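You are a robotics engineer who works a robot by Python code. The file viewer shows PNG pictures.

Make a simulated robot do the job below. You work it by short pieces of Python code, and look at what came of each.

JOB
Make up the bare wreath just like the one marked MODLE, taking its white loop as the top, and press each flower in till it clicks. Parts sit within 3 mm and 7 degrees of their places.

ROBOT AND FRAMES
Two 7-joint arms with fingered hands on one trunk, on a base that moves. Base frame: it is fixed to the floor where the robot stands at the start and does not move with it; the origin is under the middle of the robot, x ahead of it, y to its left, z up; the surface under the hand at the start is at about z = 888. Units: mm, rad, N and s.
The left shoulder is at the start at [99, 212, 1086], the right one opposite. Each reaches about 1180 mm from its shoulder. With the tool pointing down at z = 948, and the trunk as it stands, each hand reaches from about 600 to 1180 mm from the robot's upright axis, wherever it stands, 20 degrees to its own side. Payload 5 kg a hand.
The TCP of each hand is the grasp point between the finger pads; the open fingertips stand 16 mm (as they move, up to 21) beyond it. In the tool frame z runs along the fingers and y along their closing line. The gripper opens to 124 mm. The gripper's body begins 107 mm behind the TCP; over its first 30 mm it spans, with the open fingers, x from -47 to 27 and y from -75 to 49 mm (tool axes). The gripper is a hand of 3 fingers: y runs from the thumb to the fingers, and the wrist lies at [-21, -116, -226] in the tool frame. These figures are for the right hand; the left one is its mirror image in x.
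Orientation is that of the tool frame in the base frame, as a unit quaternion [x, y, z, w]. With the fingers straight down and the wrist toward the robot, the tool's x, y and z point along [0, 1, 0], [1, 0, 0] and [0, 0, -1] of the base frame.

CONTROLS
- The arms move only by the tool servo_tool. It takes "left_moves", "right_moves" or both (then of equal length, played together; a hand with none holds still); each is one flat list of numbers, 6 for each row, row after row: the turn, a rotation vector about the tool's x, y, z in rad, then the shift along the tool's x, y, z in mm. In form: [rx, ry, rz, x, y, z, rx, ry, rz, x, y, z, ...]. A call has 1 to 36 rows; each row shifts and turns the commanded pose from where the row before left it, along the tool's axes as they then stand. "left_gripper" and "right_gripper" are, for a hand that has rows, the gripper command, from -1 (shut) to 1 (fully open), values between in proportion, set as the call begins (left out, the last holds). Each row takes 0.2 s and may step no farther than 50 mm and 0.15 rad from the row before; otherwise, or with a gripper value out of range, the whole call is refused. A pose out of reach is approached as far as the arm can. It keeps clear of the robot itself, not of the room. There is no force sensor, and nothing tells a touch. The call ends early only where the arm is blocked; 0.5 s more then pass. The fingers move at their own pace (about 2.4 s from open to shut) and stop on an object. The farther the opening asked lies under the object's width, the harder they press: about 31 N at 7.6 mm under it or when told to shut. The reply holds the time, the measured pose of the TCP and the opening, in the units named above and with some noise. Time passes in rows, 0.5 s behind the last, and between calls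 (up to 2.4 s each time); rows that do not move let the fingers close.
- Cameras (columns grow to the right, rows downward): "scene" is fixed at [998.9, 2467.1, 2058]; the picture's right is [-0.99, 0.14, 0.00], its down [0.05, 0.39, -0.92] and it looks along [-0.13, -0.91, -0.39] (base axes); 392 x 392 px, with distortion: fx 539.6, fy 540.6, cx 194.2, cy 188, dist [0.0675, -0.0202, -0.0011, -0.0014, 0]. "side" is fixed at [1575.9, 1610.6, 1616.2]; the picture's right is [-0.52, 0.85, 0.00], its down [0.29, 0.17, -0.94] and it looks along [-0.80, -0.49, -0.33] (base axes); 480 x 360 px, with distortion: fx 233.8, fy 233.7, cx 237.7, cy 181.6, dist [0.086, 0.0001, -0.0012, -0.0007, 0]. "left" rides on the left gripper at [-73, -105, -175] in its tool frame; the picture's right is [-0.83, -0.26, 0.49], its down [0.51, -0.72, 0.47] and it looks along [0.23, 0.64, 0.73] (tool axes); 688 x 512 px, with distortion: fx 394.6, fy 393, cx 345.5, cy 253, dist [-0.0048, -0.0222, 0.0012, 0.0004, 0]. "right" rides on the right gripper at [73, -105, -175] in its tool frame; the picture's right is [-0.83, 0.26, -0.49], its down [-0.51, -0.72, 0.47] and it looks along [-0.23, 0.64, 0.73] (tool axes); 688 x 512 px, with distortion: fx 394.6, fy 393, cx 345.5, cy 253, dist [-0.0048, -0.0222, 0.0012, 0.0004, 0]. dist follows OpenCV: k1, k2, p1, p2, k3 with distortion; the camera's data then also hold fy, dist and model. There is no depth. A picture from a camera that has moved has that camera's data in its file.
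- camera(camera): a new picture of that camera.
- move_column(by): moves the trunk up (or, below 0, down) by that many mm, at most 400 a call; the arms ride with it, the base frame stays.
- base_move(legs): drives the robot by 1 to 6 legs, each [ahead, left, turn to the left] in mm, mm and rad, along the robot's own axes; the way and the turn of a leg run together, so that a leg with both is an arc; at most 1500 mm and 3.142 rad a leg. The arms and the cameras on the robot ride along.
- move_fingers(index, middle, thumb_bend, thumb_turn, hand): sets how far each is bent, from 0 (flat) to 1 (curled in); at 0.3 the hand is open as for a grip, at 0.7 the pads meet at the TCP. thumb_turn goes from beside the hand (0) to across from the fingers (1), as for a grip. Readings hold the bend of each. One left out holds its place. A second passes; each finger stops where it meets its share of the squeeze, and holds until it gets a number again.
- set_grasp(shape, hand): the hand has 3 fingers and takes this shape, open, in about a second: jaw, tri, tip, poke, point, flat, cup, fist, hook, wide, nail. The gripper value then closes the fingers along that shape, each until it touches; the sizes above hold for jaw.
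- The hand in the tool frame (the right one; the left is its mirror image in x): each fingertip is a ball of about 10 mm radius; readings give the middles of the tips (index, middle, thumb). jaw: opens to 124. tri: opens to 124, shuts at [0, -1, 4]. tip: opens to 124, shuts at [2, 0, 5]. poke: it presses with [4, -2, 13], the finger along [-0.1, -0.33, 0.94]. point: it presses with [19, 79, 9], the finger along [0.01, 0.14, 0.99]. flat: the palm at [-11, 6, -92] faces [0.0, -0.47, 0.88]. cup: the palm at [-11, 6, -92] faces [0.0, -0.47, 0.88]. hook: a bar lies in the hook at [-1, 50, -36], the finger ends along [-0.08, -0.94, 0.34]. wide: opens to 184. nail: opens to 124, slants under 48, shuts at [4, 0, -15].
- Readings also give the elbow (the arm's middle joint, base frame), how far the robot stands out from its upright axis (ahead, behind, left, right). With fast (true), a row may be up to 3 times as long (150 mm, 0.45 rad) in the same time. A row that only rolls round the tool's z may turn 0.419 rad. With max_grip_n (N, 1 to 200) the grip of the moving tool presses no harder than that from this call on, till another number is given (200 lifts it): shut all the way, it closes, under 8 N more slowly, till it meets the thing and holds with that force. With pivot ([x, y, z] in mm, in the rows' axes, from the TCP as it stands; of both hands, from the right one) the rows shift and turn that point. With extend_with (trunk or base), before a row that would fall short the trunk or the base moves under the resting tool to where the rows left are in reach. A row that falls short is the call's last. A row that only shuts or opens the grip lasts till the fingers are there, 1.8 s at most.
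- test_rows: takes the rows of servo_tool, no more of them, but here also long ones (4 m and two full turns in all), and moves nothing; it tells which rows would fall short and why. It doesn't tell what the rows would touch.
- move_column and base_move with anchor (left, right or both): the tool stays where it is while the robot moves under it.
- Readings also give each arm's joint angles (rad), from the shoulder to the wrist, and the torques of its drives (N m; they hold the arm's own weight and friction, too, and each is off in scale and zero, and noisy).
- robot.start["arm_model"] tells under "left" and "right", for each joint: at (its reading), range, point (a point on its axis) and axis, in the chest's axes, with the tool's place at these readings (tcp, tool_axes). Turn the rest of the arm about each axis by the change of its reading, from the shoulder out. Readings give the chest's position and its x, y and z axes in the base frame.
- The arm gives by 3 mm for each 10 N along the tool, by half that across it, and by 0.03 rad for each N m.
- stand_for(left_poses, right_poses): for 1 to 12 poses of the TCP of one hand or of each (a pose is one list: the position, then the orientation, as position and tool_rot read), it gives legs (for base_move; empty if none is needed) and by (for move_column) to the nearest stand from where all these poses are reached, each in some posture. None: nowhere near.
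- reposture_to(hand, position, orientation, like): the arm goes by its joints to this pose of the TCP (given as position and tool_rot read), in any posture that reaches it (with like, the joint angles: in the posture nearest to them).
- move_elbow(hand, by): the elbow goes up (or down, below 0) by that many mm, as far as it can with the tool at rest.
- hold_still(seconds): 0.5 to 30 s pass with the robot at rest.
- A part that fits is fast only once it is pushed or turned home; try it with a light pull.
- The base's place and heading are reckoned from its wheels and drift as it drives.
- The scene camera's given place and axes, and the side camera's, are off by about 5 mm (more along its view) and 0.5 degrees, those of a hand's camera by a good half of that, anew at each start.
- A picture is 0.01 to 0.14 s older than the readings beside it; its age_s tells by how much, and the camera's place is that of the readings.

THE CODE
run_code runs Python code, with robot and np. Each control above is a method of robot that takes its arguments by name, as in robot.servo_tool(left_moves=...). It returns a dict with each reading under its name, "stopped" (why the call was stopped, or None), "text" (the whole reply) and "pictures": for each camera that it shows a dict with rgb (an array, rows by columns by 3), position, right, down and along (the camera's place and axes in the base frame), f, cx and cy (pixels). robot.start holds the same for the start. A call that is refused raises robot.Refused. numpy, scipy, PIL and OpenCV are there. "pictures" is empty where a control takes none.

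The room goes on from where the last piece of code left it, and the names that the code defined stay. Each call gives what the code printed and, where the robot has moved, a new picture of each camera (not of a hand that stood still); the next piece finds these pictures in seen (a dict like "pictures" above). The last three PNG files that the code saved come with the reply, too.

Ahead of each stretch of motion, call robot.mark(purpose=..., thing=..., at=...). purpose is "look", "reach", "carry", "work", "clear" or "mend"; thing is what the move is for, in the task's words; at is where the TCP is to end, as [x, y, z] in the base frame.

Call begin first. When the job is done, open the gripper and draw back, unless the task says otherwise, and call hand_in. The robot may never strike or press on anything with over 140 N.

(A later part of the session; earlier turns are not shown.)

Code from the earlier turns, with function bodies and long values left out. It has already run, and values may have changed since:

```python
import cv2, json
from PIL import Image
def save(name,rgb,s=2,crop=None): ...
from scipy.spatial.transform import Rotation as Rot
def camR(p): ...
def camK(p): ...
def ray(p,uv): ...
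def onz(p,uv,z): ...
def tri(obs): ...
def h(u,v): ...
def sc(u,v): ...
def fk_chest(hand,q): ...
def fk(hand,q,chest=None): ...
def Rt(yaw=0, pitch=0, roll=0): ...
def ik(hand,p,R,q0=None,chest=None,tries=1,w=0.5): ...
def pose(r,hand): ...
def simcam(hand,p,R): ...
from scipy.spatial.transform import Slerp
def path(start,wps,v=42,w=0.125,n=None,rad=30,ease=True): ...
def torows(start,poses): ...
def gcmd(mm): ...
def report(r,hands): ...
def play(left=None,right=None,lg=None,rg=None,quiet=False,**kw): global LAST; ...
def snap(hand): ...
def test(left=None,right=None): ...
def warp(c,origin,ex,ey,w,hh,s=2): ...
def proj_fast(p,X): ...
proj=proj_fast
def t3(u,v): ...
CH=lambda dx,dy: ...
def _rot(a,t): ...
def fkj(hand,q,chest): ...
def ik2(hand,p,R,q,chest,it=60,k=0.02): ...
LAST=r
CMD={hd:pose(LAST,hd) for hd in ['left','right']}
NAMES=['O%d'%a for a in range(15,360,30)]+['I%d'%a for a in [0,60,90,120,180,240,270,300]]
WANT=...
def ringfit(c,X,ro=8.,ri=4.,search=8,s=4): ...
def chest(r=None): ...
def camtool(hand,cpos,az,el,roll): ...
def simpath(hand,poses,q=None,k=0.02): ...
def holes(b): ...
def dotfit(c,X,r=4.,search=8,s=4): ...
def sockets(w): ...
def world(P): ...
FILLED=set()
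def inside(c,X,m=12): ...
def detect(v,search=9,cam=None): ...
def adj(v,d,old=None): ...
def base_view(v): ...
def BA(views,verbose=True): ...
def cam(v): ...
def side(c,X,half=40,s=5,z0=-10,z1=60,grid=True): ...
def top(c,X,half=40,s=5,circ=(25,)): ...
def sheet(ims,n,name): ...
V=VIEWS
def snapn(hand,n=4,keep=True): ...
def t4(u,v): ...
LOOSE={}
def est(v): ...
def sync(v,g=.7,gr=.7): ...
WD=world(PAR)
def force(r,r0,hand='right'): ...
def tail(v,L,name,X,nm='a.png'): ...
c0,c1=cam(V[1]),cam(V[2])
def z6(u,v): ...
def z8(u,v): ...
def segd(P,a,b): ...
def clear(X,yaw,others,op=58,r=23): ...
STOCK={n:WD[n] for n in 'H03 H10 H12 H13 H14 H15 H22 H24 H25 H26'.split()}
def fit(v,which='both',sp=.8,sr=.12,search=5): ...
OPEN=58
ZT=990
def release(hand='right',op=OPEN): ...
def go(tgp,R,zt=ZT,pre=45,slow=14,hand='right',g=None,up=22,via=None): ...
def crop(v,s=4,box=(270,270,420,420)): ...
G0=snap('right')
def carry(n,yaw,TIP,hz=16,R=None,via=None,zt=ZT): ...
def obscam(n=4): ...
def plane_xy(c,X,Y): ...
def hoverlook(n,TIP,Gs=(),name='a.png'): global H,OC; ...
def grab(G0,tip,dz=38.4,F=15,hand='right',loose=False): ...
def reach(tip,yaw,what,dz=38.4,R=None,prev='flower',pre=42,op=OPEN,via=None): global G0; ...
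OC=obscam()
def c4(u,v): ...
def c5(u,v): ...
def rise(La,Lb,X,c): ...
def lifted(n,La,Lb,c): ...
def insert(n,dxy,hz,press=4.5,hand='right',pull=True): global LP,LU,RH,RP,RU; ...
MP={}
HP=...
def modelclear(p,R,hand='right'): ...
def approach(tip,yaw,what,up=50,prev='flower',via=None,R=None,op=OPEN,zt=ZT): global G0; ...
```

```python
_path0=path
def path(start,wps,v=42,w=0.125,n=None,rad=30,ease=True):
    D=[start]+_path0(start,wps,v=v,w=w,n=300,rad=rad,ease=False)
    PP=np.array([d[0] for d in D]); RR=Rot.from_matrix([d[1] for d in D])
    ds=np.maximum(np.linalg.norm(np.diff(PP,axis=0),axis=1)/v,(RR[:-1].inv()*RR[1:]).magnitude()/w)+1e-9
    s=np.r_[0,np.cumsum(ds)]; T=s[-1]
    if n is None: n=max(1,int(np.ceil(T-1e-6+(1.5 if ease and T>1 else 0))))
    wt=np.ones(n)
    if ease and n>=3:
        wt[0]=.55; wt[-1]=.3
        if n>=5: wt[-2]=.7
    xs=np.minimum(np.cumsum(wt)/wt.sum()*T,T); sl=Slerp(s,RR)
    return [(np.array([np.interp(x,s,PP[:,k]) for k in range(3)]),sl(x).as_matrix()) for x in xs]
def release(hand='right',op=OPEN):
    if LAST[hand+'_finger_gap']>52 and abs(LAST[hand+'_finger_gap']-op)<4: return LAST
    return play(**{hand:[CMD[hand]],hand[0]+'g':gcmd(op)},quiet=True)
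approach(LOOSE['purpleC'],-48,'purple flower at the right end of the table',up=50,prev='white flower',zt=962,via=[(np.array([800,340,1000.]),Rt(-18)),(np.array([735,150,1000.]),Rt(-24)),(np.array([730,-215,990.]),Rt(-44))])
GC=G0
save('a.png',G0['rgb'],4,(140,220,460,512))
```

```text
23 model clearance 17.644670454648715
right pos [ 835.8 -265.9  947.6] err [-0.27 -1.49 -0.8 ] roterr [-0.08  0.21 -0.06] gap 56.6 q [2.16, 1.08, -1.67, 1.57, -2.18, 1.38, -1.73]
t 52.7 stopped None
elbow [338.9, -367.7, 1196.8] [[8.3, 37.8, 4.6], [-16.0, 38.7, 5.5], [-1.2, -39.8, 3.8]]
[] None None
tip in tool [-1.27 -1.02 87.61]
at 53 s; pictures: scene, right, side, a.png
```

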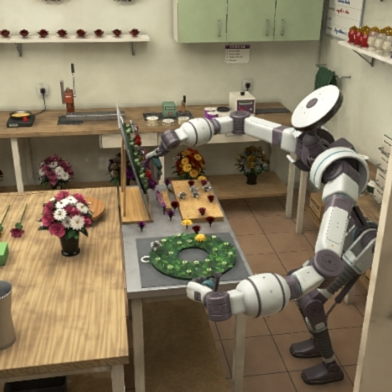

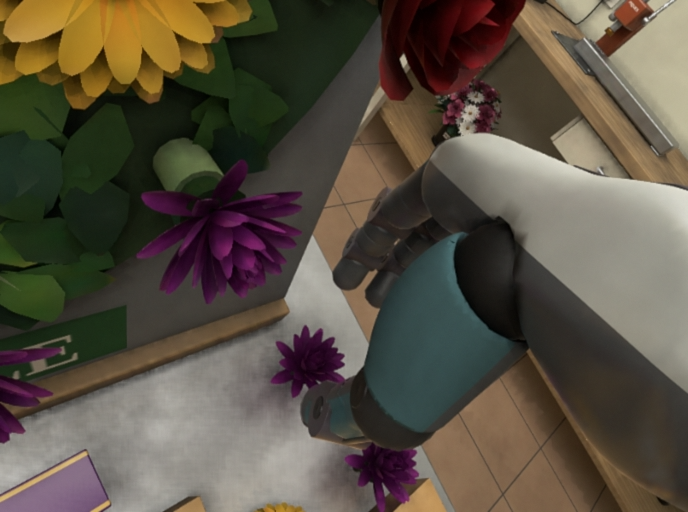

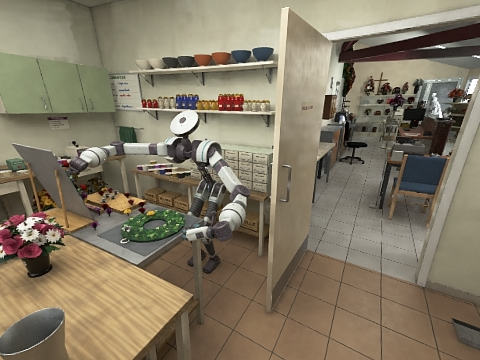

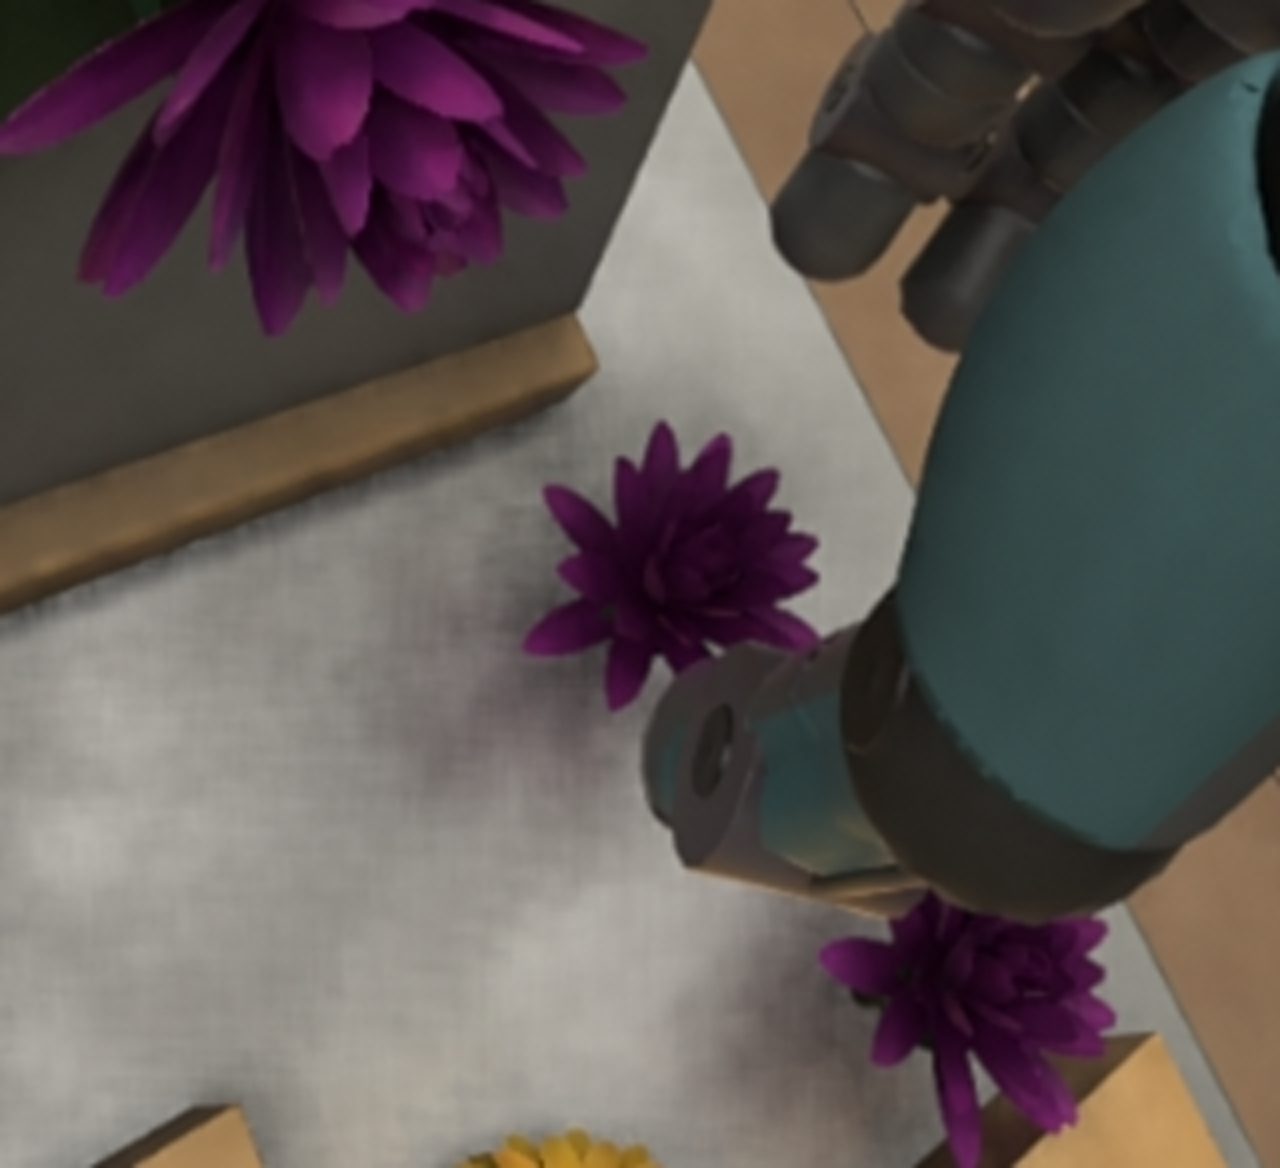

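```python
def k4(u,v): return (140+(u+.5)/4-.5,220+(v+.5)/4-.5)
c=cam(GC)
print('C top',[onz(c,k4(712,550),z)[0] for z in (903,908)])
print('D tip',onz(c,k4(865,995),860),'D top',[onz(c,k4(1035,975),z)[0] for z in (903,908)])
print('board corner',onz(c,k4(1154,1033),888),'holder corner',onz(c,k4(237,1107),888),'ledge',onz(c,k4(597,370),866))
print(tri([(c,k4(712,550)),(cam(V[1]),z8(808,222))]),tri([(c,k4(1035,975)),(cam(V[1]),z8(772,630))]))
sheet([top(c,np.array([834,-266,z]),s=5) for z in (860,893,906)]+[top(c,np.array([760,-284,z]),s=5) for z in (860,893,906)],3,'a.png')
```

```text
C top [array([ 833.71, -268.37,  903.  ]), array([ 833.38, -265.43,  908.  ])]
D tip [[ 757.66 -284.5   860.  ]] D top [array([ 755.65, -288.55,  903.  ]), array([ 757.1 , -285.15,  908.  ])]
board corner [[ 732.58 -315.18  888.  ]] holder corner [[ 796.82 -182.66  888.  ]] ledge [[ 874.85 -283.85  866.  ]]
(array([ 832.44, -263.39,  907.13]), [array([-2.63,  3.04]), array([ 1.71, -0.21])]) (array([ 757.56, -280.8 ,  911.15]), [array([-2.17,  2.78]), array([ 1.55, -0.12])])
at 53 s; pictures: a.png
```

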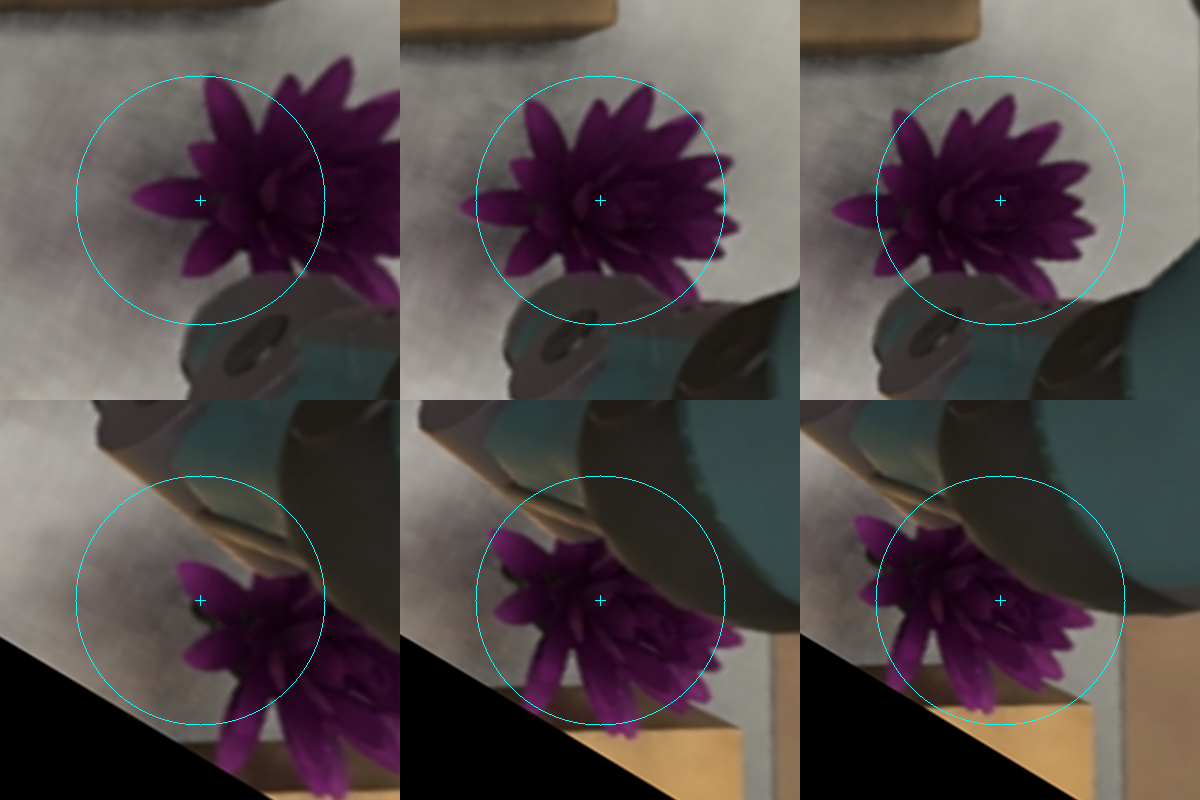

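```python
LOOSE['purpleC']=np.array([833.3,-265.1,860.]); LOOSE['purpleD']=np.array([757.6,-284.6,860.])
def descend(tip,dz=38.4,what='flower'):
    global G0
    sync(G0,1,.7); p0,R=CMD['right']; tg=tip-R@[-2.6,-.2,dz]
    ps=path(CMD['right'],[(np.r_[tg[:2],p0[2]-.35*(p0[2]-tg[2])],R),(tg,R)],v=15,rad=5)
    robot.mark(purpose='reach',thing=what,at=tg.tolist())
    play(right=ps)
    G0=snapn('right',2); print(list(fit(G0)),G0.get('d')); p,R=est(G0); print('tip in tool',R.T@(tip-p))
descend(LOOSE['purpleC'],what='purple flower at the right end of the table')
c=cam(G0); a=crop(G0,5,(280,280,400,440)).copy()
for z in (0,48.5):
    q=(proj(c,LOOSE['purpleC']+[0,0,z])[0]-280+.5)*5-.5; cv2.drawMarker(a,(int(q[0]),int(q[1])),(0,255,255),cv2.MARKER_CROSS,12,1)
Image.fromarray(a).save('a.png')
```

```text
right pos [ 834.9 -261.9  898.3] err [-0.56  1.58 -0.09] roterr [-0.11 -0.08 -0.05] gap 56.6 q [2.09, 1.08, -1.69, 1.57, -2.23, 1.33, -1.68]
t 54.1 stopped None
[] None
tip in tool [-2.76  0.52 38.25]
at 54 s; pictures: scene, right, side, a.png
```

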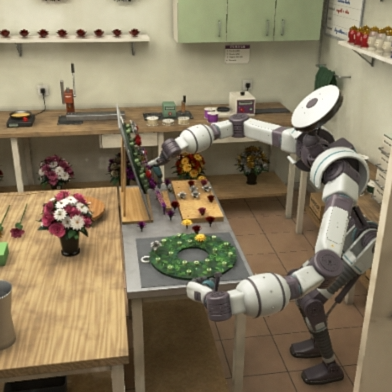

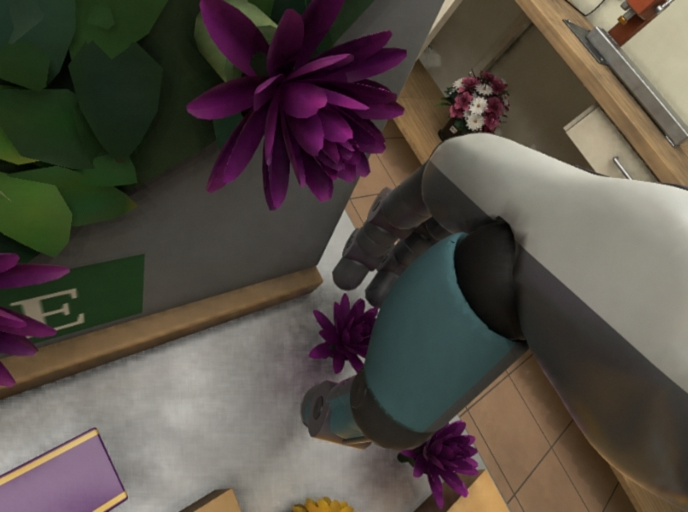

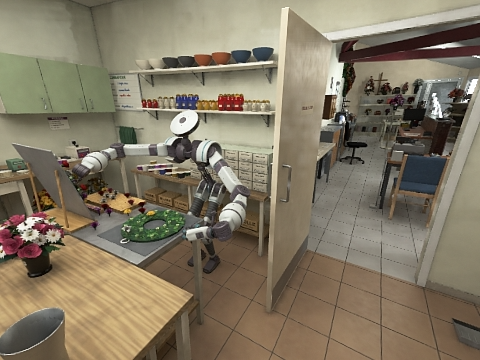

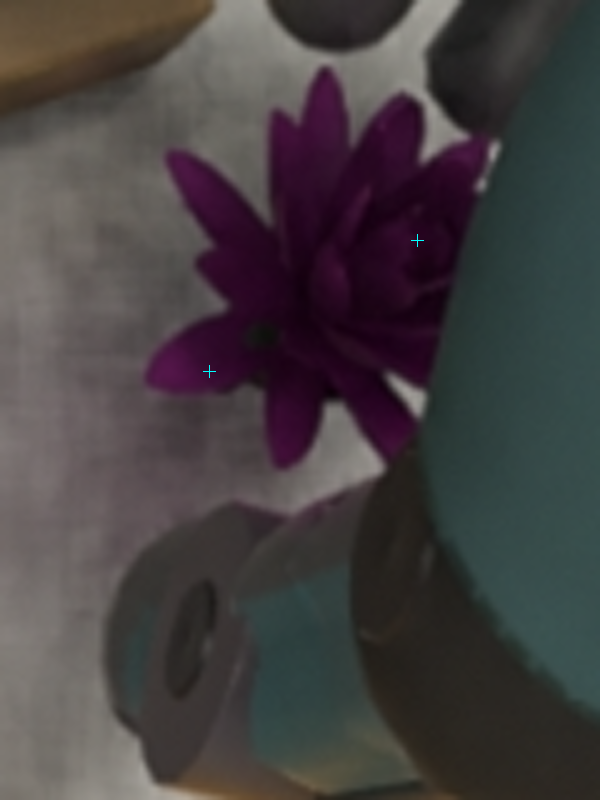

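```python
tip=onz(cam(G0),c5(425,247),908.5)[0]-[0,0,48.5]; print(tip)
GC2=G0
TIP=grab(G0,tip,loose=True); G1=snap('right')
def carry(n,yaw,TIP,hz=16,R=None,via=None,zt=ZT,z0=None):
    Rp=Rt(yaw) if R is None else R; hov=WD[n]+[0,0,hz]-Rp@TIP
    p0,R0=CMD['right']; a=(p0+[0,0,22],R0); ps=path(CMD['right'],[a],v=11,ease=False)
    ps+=path(a,[(np.r_[p0[:2],z0 or zt],R0)]+(via or [])+[(np.r_[hov[:2],max(zt,hov[2]+15)],Rp),(hov,Rp)],v=44,rad=45)
    tx=test(right=ps); mc=min(modelclear(*x) for x in ps); print(len(ps),'model clearance %.0f'%mc)
    assert tx.startswith('every') and mc>8,tx
    robot.mark(purpose='carry',thing=WANT[n]+' flower to its socket',at=hov.tolist())
    r=play(right=ps); print('elbow',r['right_elbow'],r['right_fingertips'])
carry('O135',-66,TIP,z0=965,via=[(np.array([735,-235,992.]),Rt(-48))])
T=hoverlook('O135',TIP,[G1])
```

```text
[ 832.34 -265.59  860.  ]
shift [-1.2   0.48  0.  ] closed: gap 42.7 [[9.0, 30.5, 5.0], [-16.5, 31.3, 4.9], [0.3, -33.6, 2.7]] t 56.1
22 model clearance 7
Traceback (most recent call last):
  File "code36", line 13, in <module>
    carry('O135',-66,TIP,z0=965,via=[(np.array([735,-235,992.]),Rt(-48))])
    ~~~~~^^^^^^^^^^^^^^^^^^^^^^^^^^^^^^^^^^^^^^^^^^^^^^^^^^^^^^^^^^^^^^^^^
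  File "code36", line 10, in carry
    assert tx.startswith('every') and mc>8,tx
           ^^^^^^^^^^^^^^^^^^^^^^^^^^^^^^^
AssertionError: every row is in reach
right fingertips at the last pose, as now bent (base frame): [[632.0, 342.0, 943.0], [610.0, 331.0, 943.0], [599.0, 396.0, 945.0]]
at 56 s; pictures: scene, right, side
```

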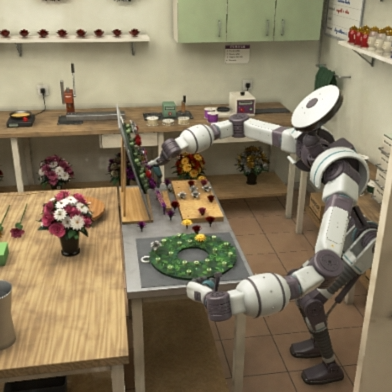

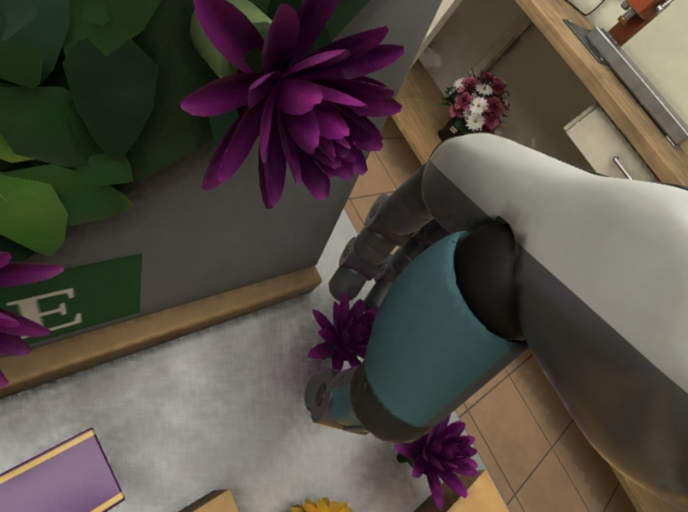

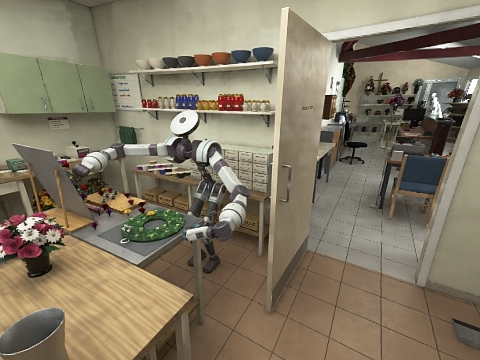

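```python
print(modelclear(*CMD['right']))
def carry(n,yaw,TIP,hz=16,R=None,via=None,zt=ZT,z0=None):
    Rp=Rt(yaw) if R is None else R; hov=WD[n]+[0,0,hz]-Rp@TIP
    p0,R0=CMD['right']; a=(p0+[0,0,22],R0); ps=path(CMD['right'],[a],v=11,ease=False)
    ps+=path(a,[(np.r_[p0[:2],z0 or zt],R0)]+(via or [])+[(np.r_[hov[:2],max(zt,hov[2]+15)],Rp),(hov,Rp)],v=44,rad=45)
    tx=test(right=ps); mc=min(modelclear(*x) for x in ps); print(len(ps),'model clearance %.0f'%mc)
    assert tx.startswith('every') and mc>min(8,modelclear(p0,R0)-.5),tx
    robot.mark(purpose='carry',thing=WANT[n]+' flower to its socket',at=hov.tolist())
    r=play(right=ps); print('elbow',r['right_elbow'],r['right_fingertips'])
carry('O135',-66,TIP,z0=965,via=[(np.array([735,-235,992.]),Rt(-48))])
T=hoverlook('O135',TIP,[G1])
```

```text
4.65068345430259
22 model clearance 7
right pos [612.2 366.7 946.8] err [1.79 1.71 0.85] roterr [ 0.02 -0.11  0.01] gap 42.8 q [2.45, 0.03, -1.95, 1.79, -1.5, 1.77, -0.33]
t 61.0 stopped None
elbow [534.7, 54.5, 1339.9] [[9.0, 30.5, 5.0], [-16.2, 30.3, 4.4], [0.3, -33.6, 2.7]]
['O45', 'O75', 'O135', 'I60', 'I90', 'I180'] [ 0.39 -0.17 -0.86 -0.21  0.28 -0.04] 0.11963694164672391
expected tip - socket [-0.22  1.43 18.81]
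observer 15 [-0.06 -1.29  1.09 -0.16 -0.02  0.1 ]
expected in side view 0.4508012522211912 18.467886079321943
at 61 s; pictures: scene, right, side, a.png
```

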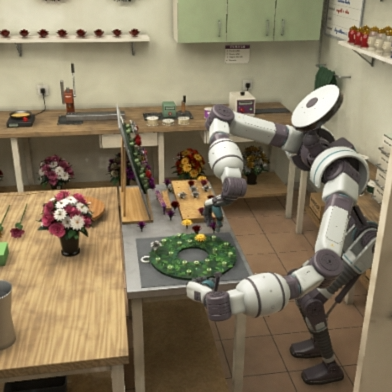

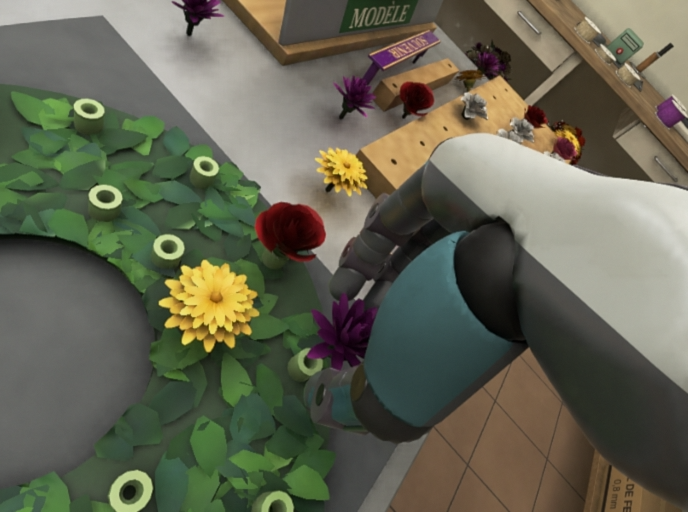

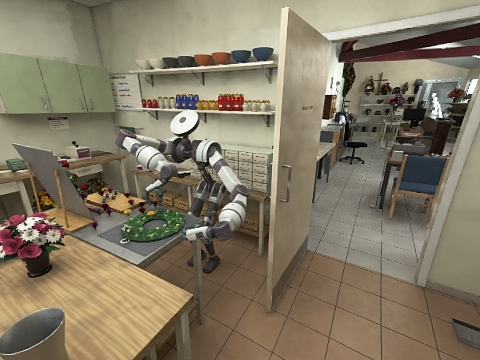

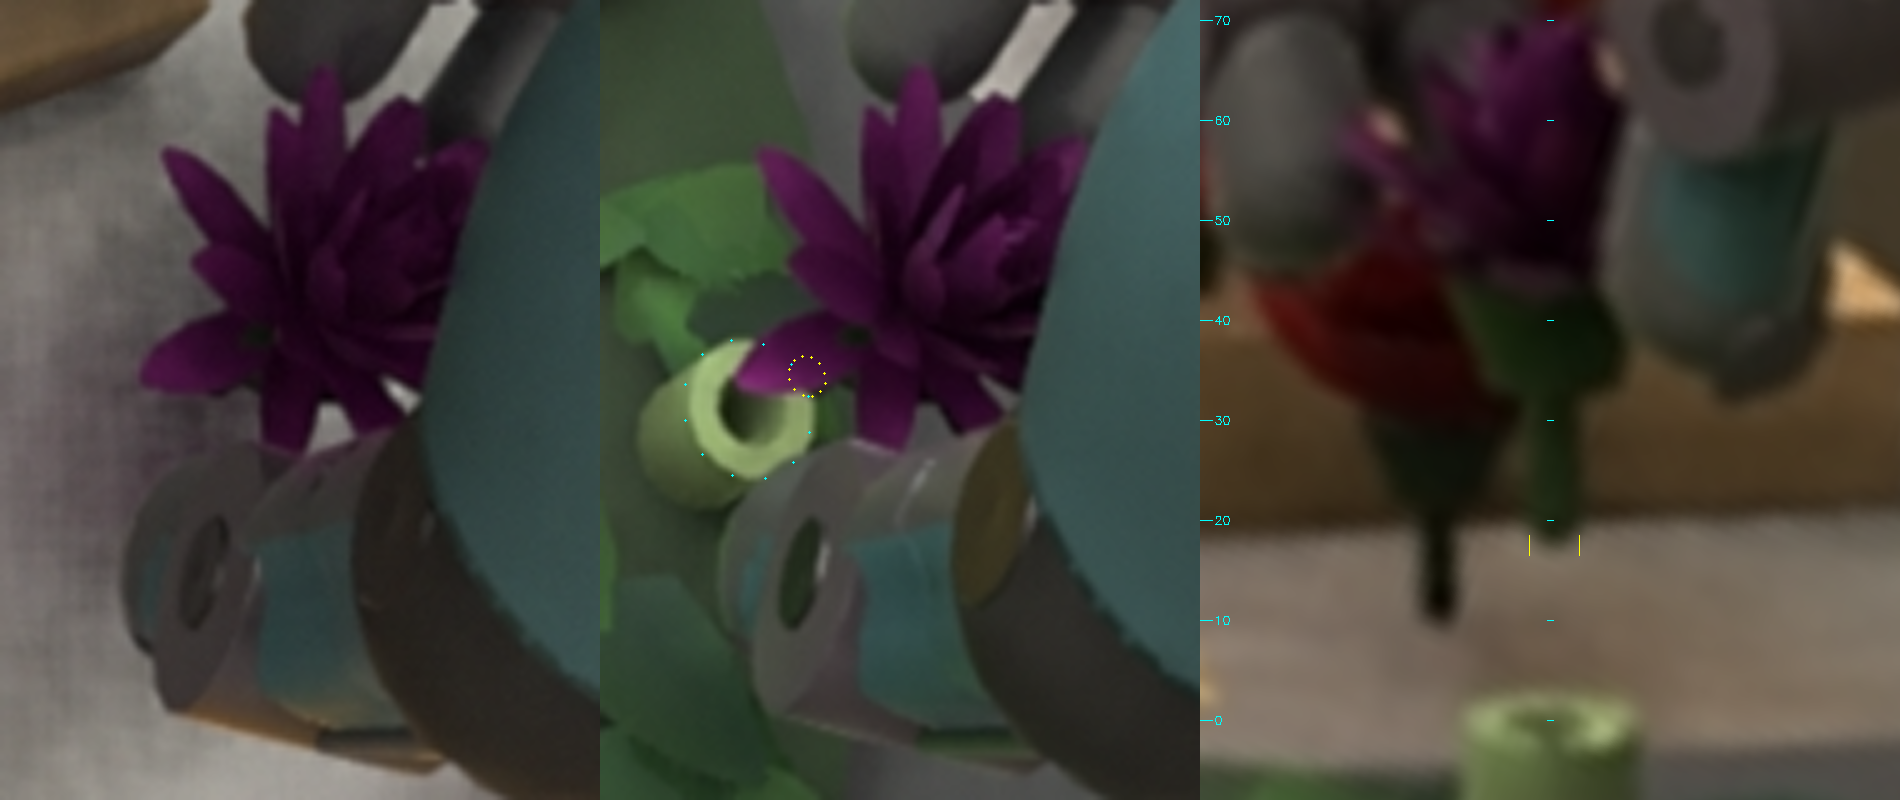

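```python
import inspect
def insert(n,dxy,hz,press=4.5,hand='right',pull=True):
    global RH,RP,RU,LP,LU
    RH=LAST; p0,R=CMD[hand]; p0=p0.copy(); m0=np.array(RH[hand+'_position']); d=np.r_[dxy,0]
    zs=[-(hz-8)*.6,-(hz-5),-(hz-1),-(hz+3),-(hz+8),-(hz+13),-(hz+15+press*.4),-(hz+15+press)]
    robot.mark(purpose='work',thing='press %s flower into its socket'%WANT[n],at=(p0+d+[0,0,-hz-15]).tolist())
    RP=play(**{hand:[(p0+d+[0,0,z],R) for z in zs]},quiet=True)
    mv=np.array(RP[hand+'_position'])-m0; give=mv[2]-zs[-1]
    print('press: moved',mv-d,'seat at',-(hz+15),'give %.1f'%give,'F',force(RP,RH,hand),RP['stopped'])
    v=snap(hand); ims=[crop(v,3,(280,280,400,430))]
    LP=snapn('left',3,False); ims+=[side(dict(OC,rgb=LP['rgb']),WD[n],half=30,s=6,z0=-25,z1=50)]
    ok=abs(mv[2]+hz+15)<2.5 and not RP['stopped']
    if ok and pull:
        p1=CMD[hand][0].copy(); up=.5*(max(give,0)+press)+3.0
        robot.mark(purpose='work',thing='light pull on the flower',at=(p1+[0,0,up]).tolist())
        RU=play(**{hand:[(p1+[0,0,up*.55],R),(p1+[0,0,up],R)]},quiet=True)
        mv2=np.array(RU[hand+'_position'])-m0
        print('pull: rose %.1f lag %.1f'%(mv2[2]-mv[2],zs[-1]+up-mv2[2]),'F',force(RU,RH,hand))
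        LU=snapn('left',3,False); ims+=[side(dict(OC,rgb=LU['rgb']),WD[n],half=30,s=6,z0=-25,z1=50)]
        f,w,b=lifted(n,LP,LU,OC); ok=bool(f-w<0.9)
    Image.fromarray(np.hstack(ims)).save('b.png'); print('ok',ok)
    if ok: FILLED.add(n)
    return ok
ok=insert('O135',[0.3,-1.4],18.3); STOCK.pop('purpleC')
# the lying yellow, from the views so far
sheet([top(cam(v),np.array([757,-225,885.]),half=70,s=4,circ=()) for v in (V[1],V[2],GC2)],3,'a.png')
```

```text
press: moved [ -0.2  -0.7 -33.2] seat at -33.3 give 4.6 F [ 1.07  4.26 -9.67] None
pull: rose 4.1 lag -1.2 F [-0.68  2.19  1.55]
rise: flower 1.95 wreath [1.69 1.93 2.23 1.83 1.81] background [1.14 0.36 0.46 0.58  nan]
ok True
at 63 s; pictures: scene, right, side, b.png, a.png
```

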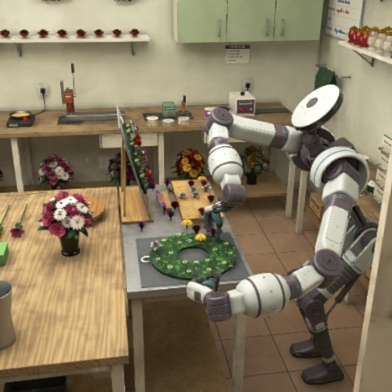

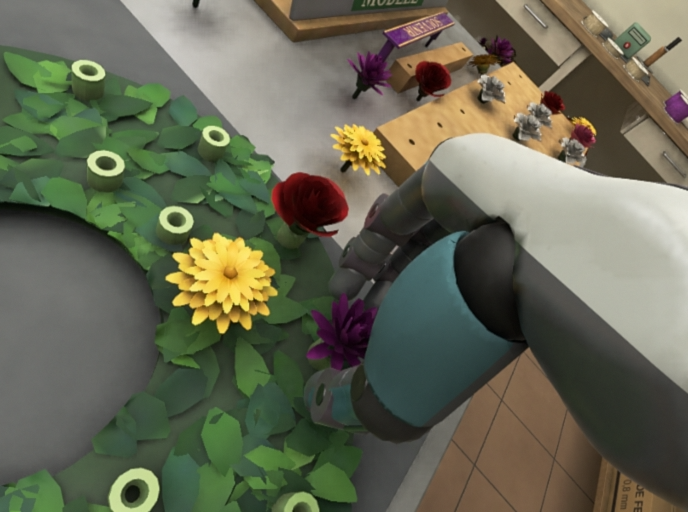

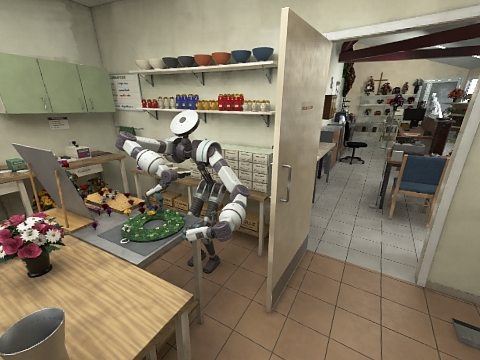

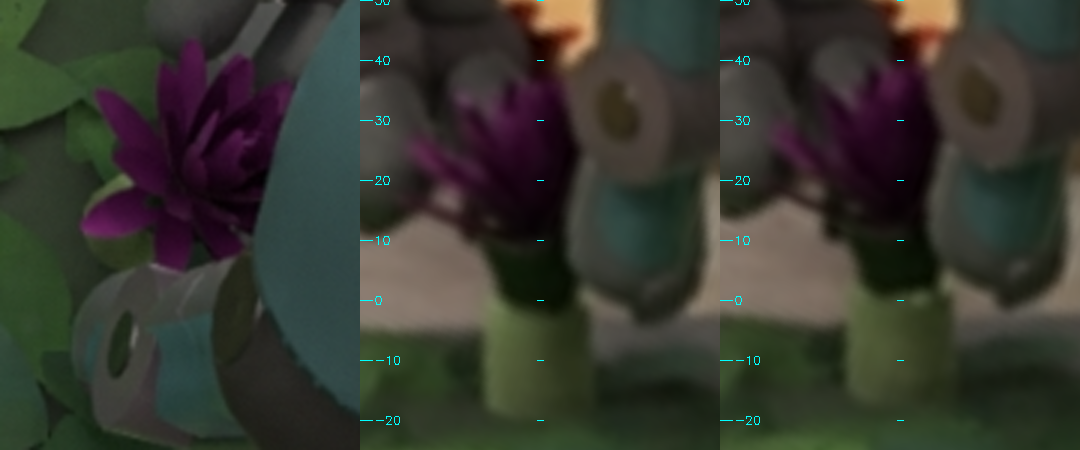

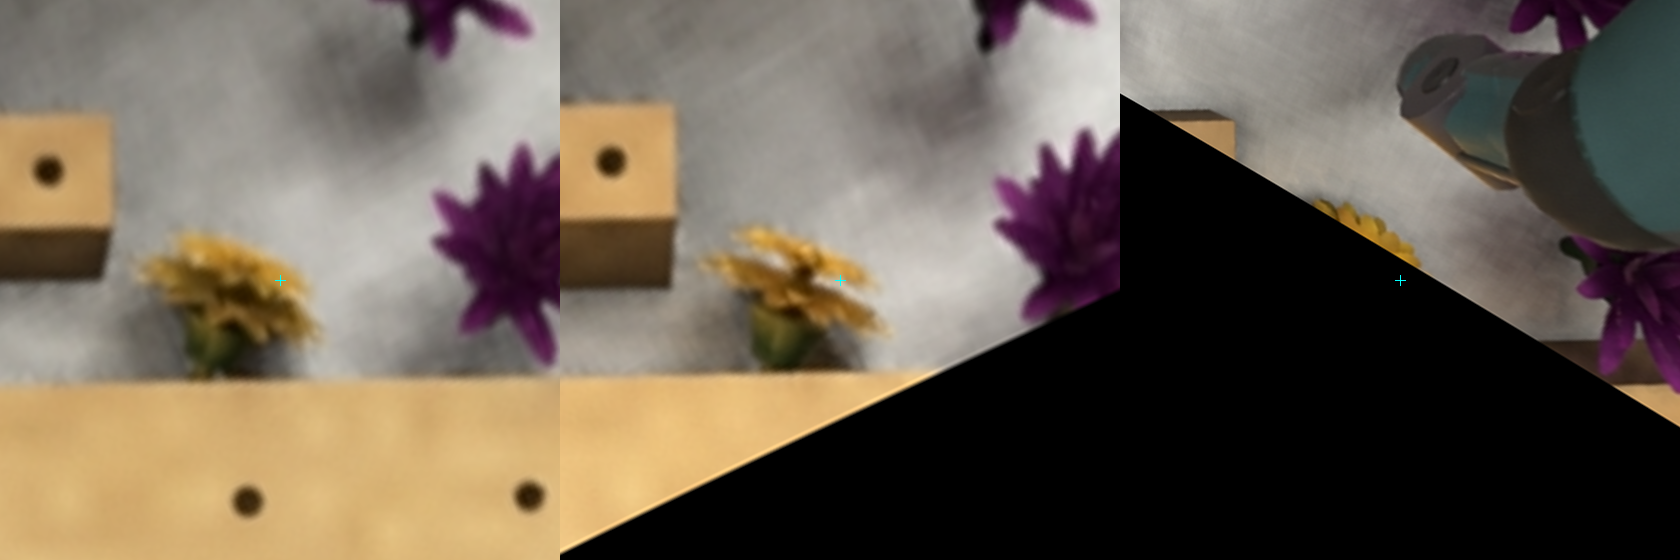

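```python
approach(LOOSE['purpleD'],-66,'purple flower beside the board',up=48,prev='purple flower',zt=990,op=56)
GD=G0
c=cam(GD); a=crop(G0,5,(280,280,400,440)).copy()
for z in (0,48.5):
    q=(proj(c,LOOSE['purpleD']+[0,0,z])[0]-280+.5)*5-.5; cv2.drawMarker(a,(int(q[0]),int(q[1])),(0,255,255),cv2.MARKER_CROSS,12,1)
Image.fromarray(np.hstack([a,crop(GD,5,(130,352,300,512))])).save('a.png')
```

```text
21 model clearance 66.92675552052347
right pos [ 760.9 -284.2  947.5] err [ 0.84 -0.47  1.1 ] roterr [0.   0.   0.01] gap 55.7 q [2.45, 1.13, -2.07, 1.73, -2.09, 1.49, -1.35]
t 69.5 stopped None
elbow [304.6, -380.3, 1255.1] [[8.4, 36.6, 5.8], [-15.5, 38.5, 5.7], [-0.2, -39.1, 3.3]]
[] None None
tip in tool [-3.45 -0.84 86.95]
at 70 s; pictures: scene, right, side, a.png
```

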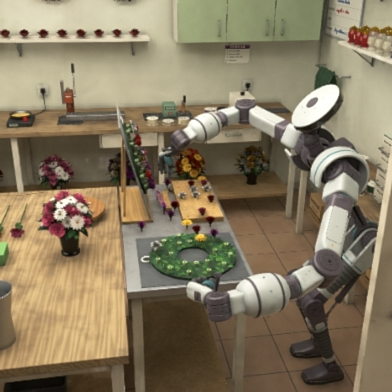

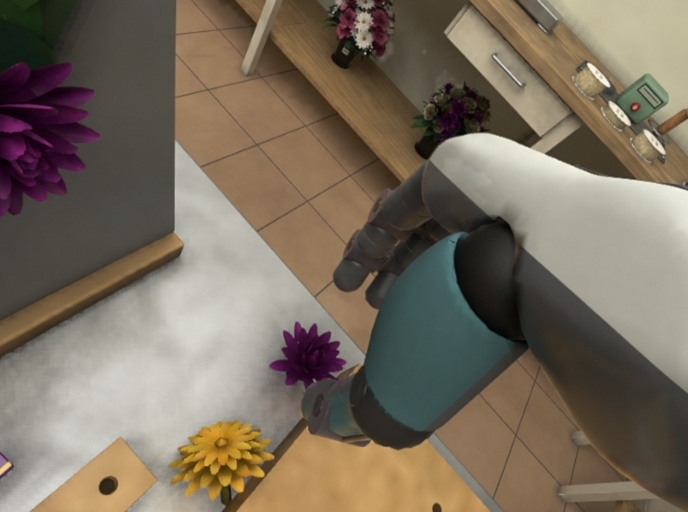

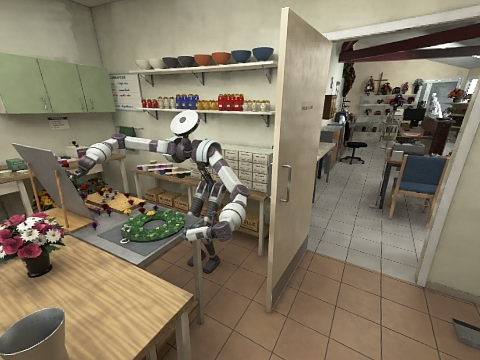

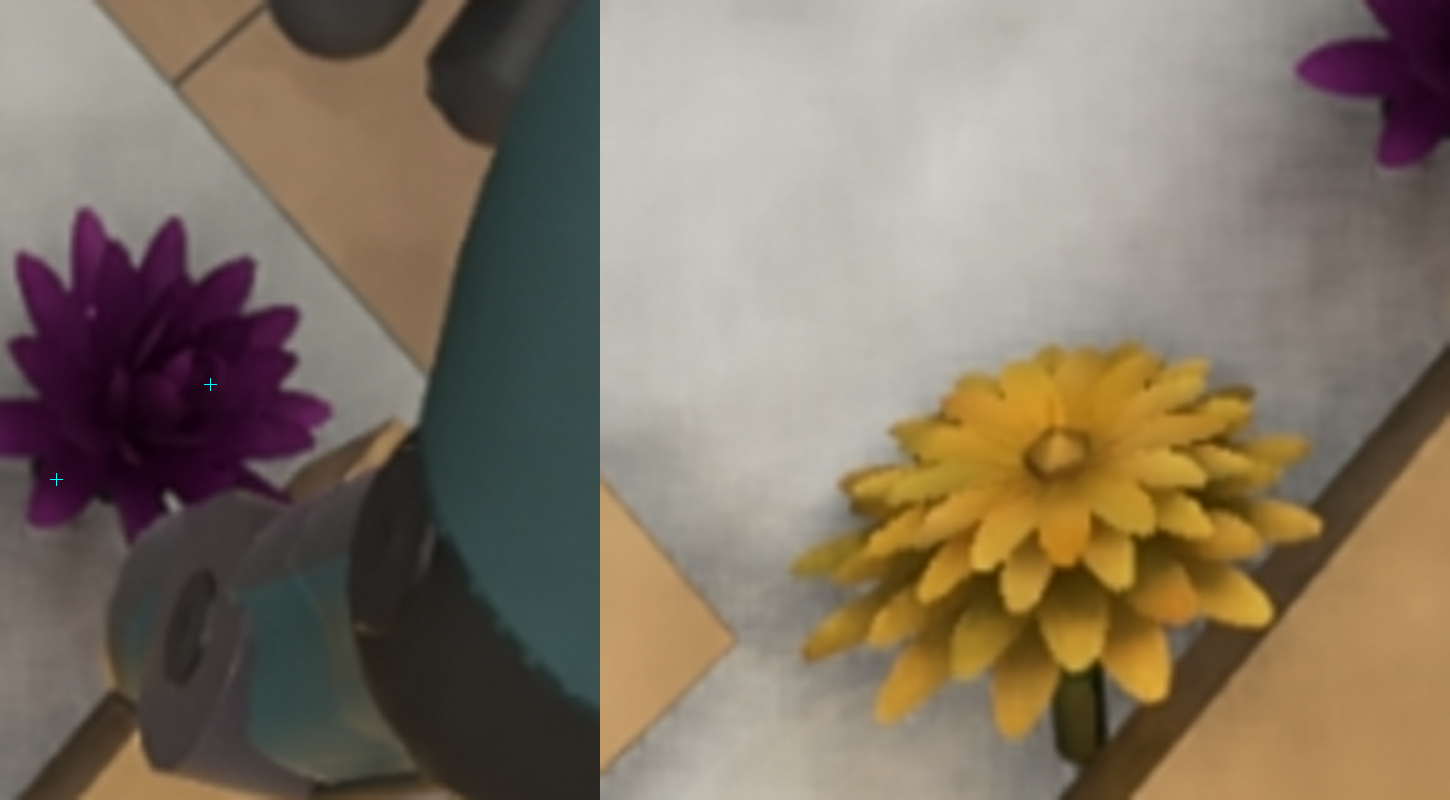

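```python
tip=onz(cam(GD),c5(204,382),908.5)[0]-[0,0,48.5]; print(tip)
descend(tip,dz=39.5,what='purple flower beside the board')
GD2=G0
c=cam(G0); a=crop(G0,5,(280,280,400,440)).copy()
for z in (0,48.5):
    q=(proj(c,tip+[0,0,z])[0]-280+.5)*5-.5; cv2.drawMarker(a,(int(q[0]),int(q[1])),(0,255,255),cv2.MARKER_CROSS,12,1)
Image.fromarray(np.hstack([a,crop(GD2,5,(130,352,330,512))])).save('a.png')
```

```text
[ 758.35 -284.17  860.  ]
right pos [ 761.3 -282.2  899.2] err [ 0.48  1.14 -0.3 ] roterr [-0.04 -0.12  0.03] gap 55.7 q [2.4, 1.12, -2.1, 1.72, -2.13, 1.43, -1.29]
t 70.9 stopped None
[] None
tip in tool [-3.56  1.12 39.2 ]
at 71 s; pictures: scene, right, side, a.png
```

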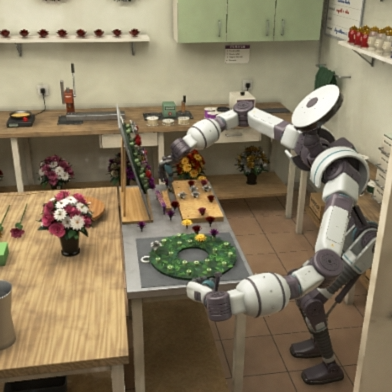

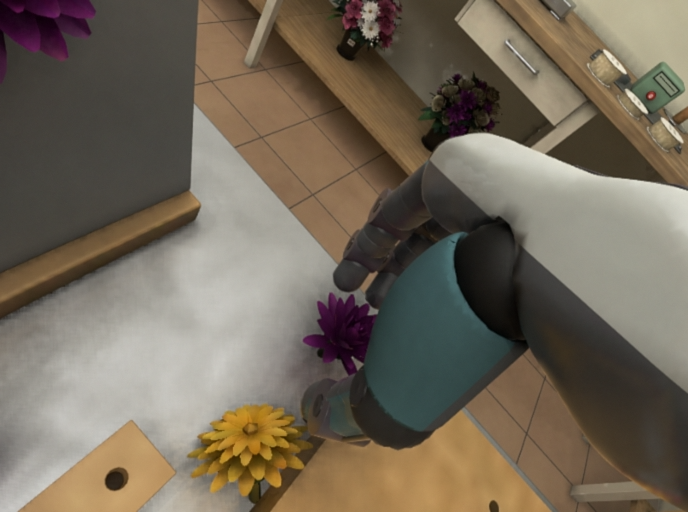

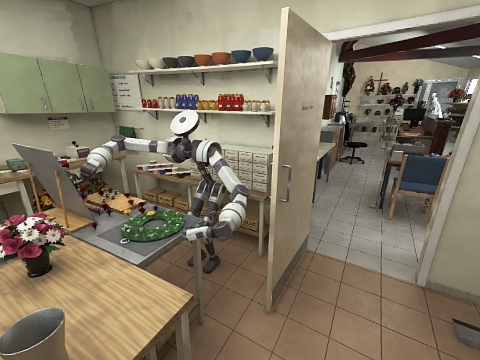

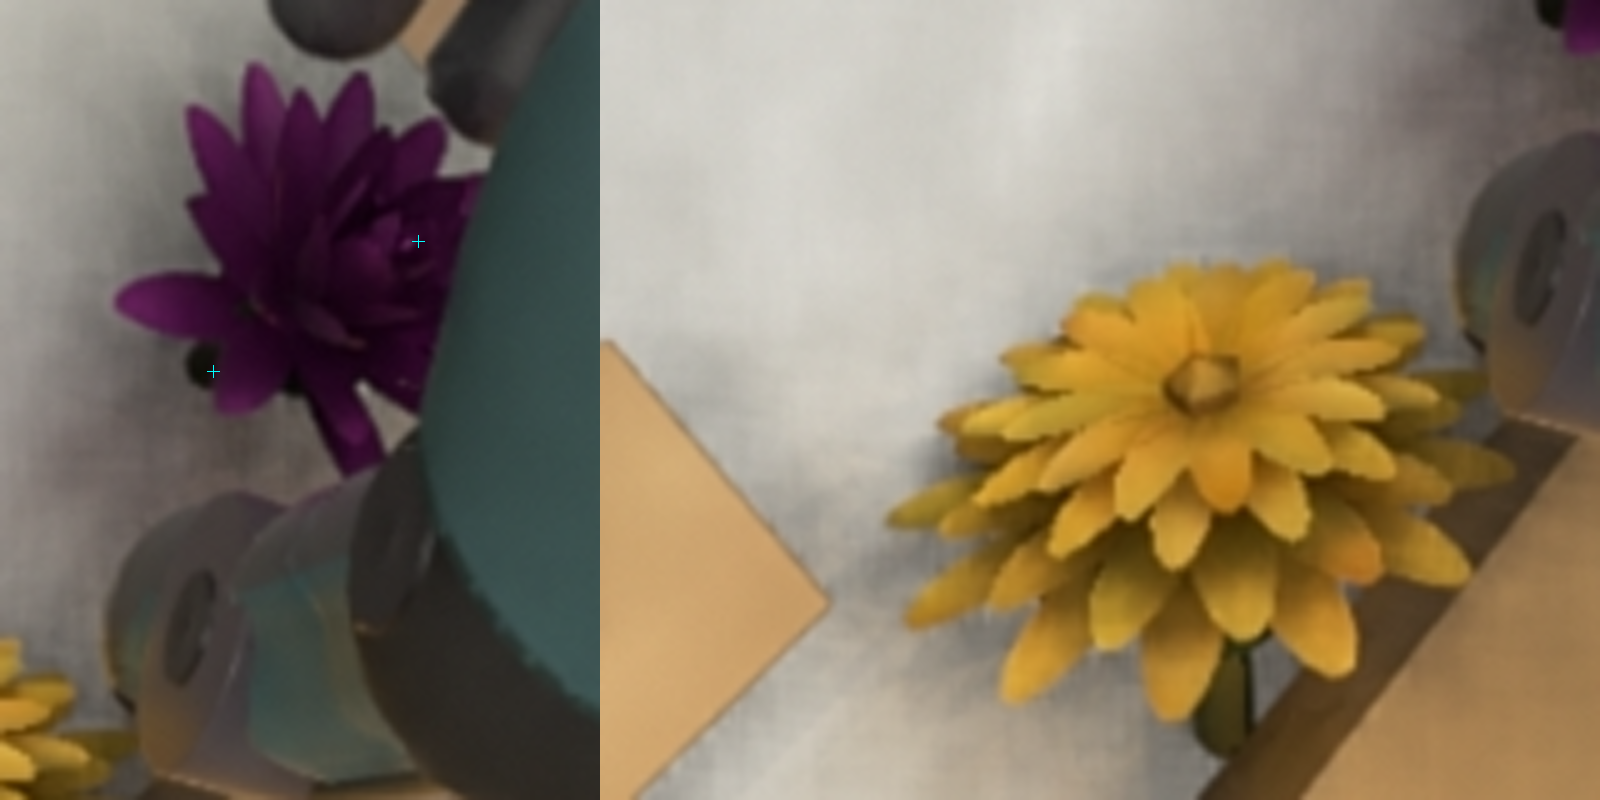

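```python
tip=onz(cam(G0),c5(208,367),860)[0]; print(tip)
TIP=grab(G0,tip,dz=39.2,loose=True); G1=snap('right')
carry('O165',-10,TIP)
T=hoverlook('O165',TIP,[G1])
```

```text
[ 759.26 -284.05  860.  ]
shift [0.   1.59 0.  ] closed: gap 40.7 [[9.7, 29.9, 5.8], [-16.1, 30.5, 4.1], [-0.6, -33.9, 3.9]] t 72.9
23 model clearance 54
right pos [567.1 438.2 949.1] err [1.04 0.44 2.21] roterr [ 0.07 -0.09 -0.23] gap 40.9 q [2.38, 0.09, -1.83, 2.04, -1.98, 1.58, -0.99]
t 77.8 stopped None
elbow [541.1, 27.4, 1312.8] [[8.4, 27.9, 4.6], [-15.8, 29.4, 5.3], [-0.6, -33.9, 3.9]]
['O45', 'O165', 'O195', 'O225', 'O255', 'O285', 'O315', 'O345', 'I0', 'I60', 'I180', 'I240', 'I270', 'I300'] [ 0.64  0.07 -0.17 -0.14 -0.01  0.  ] 0.051334935007814615
expected tip - socket [ 0.38 -0.79 18.58]
observer 14 [ 0.05 -0.7   0.94 -0.1  -0.04  0.06]
expected in side view -0.5803084589648698 18.76341613961779
at 78 s; pictures: scene, right, side, a.png
```

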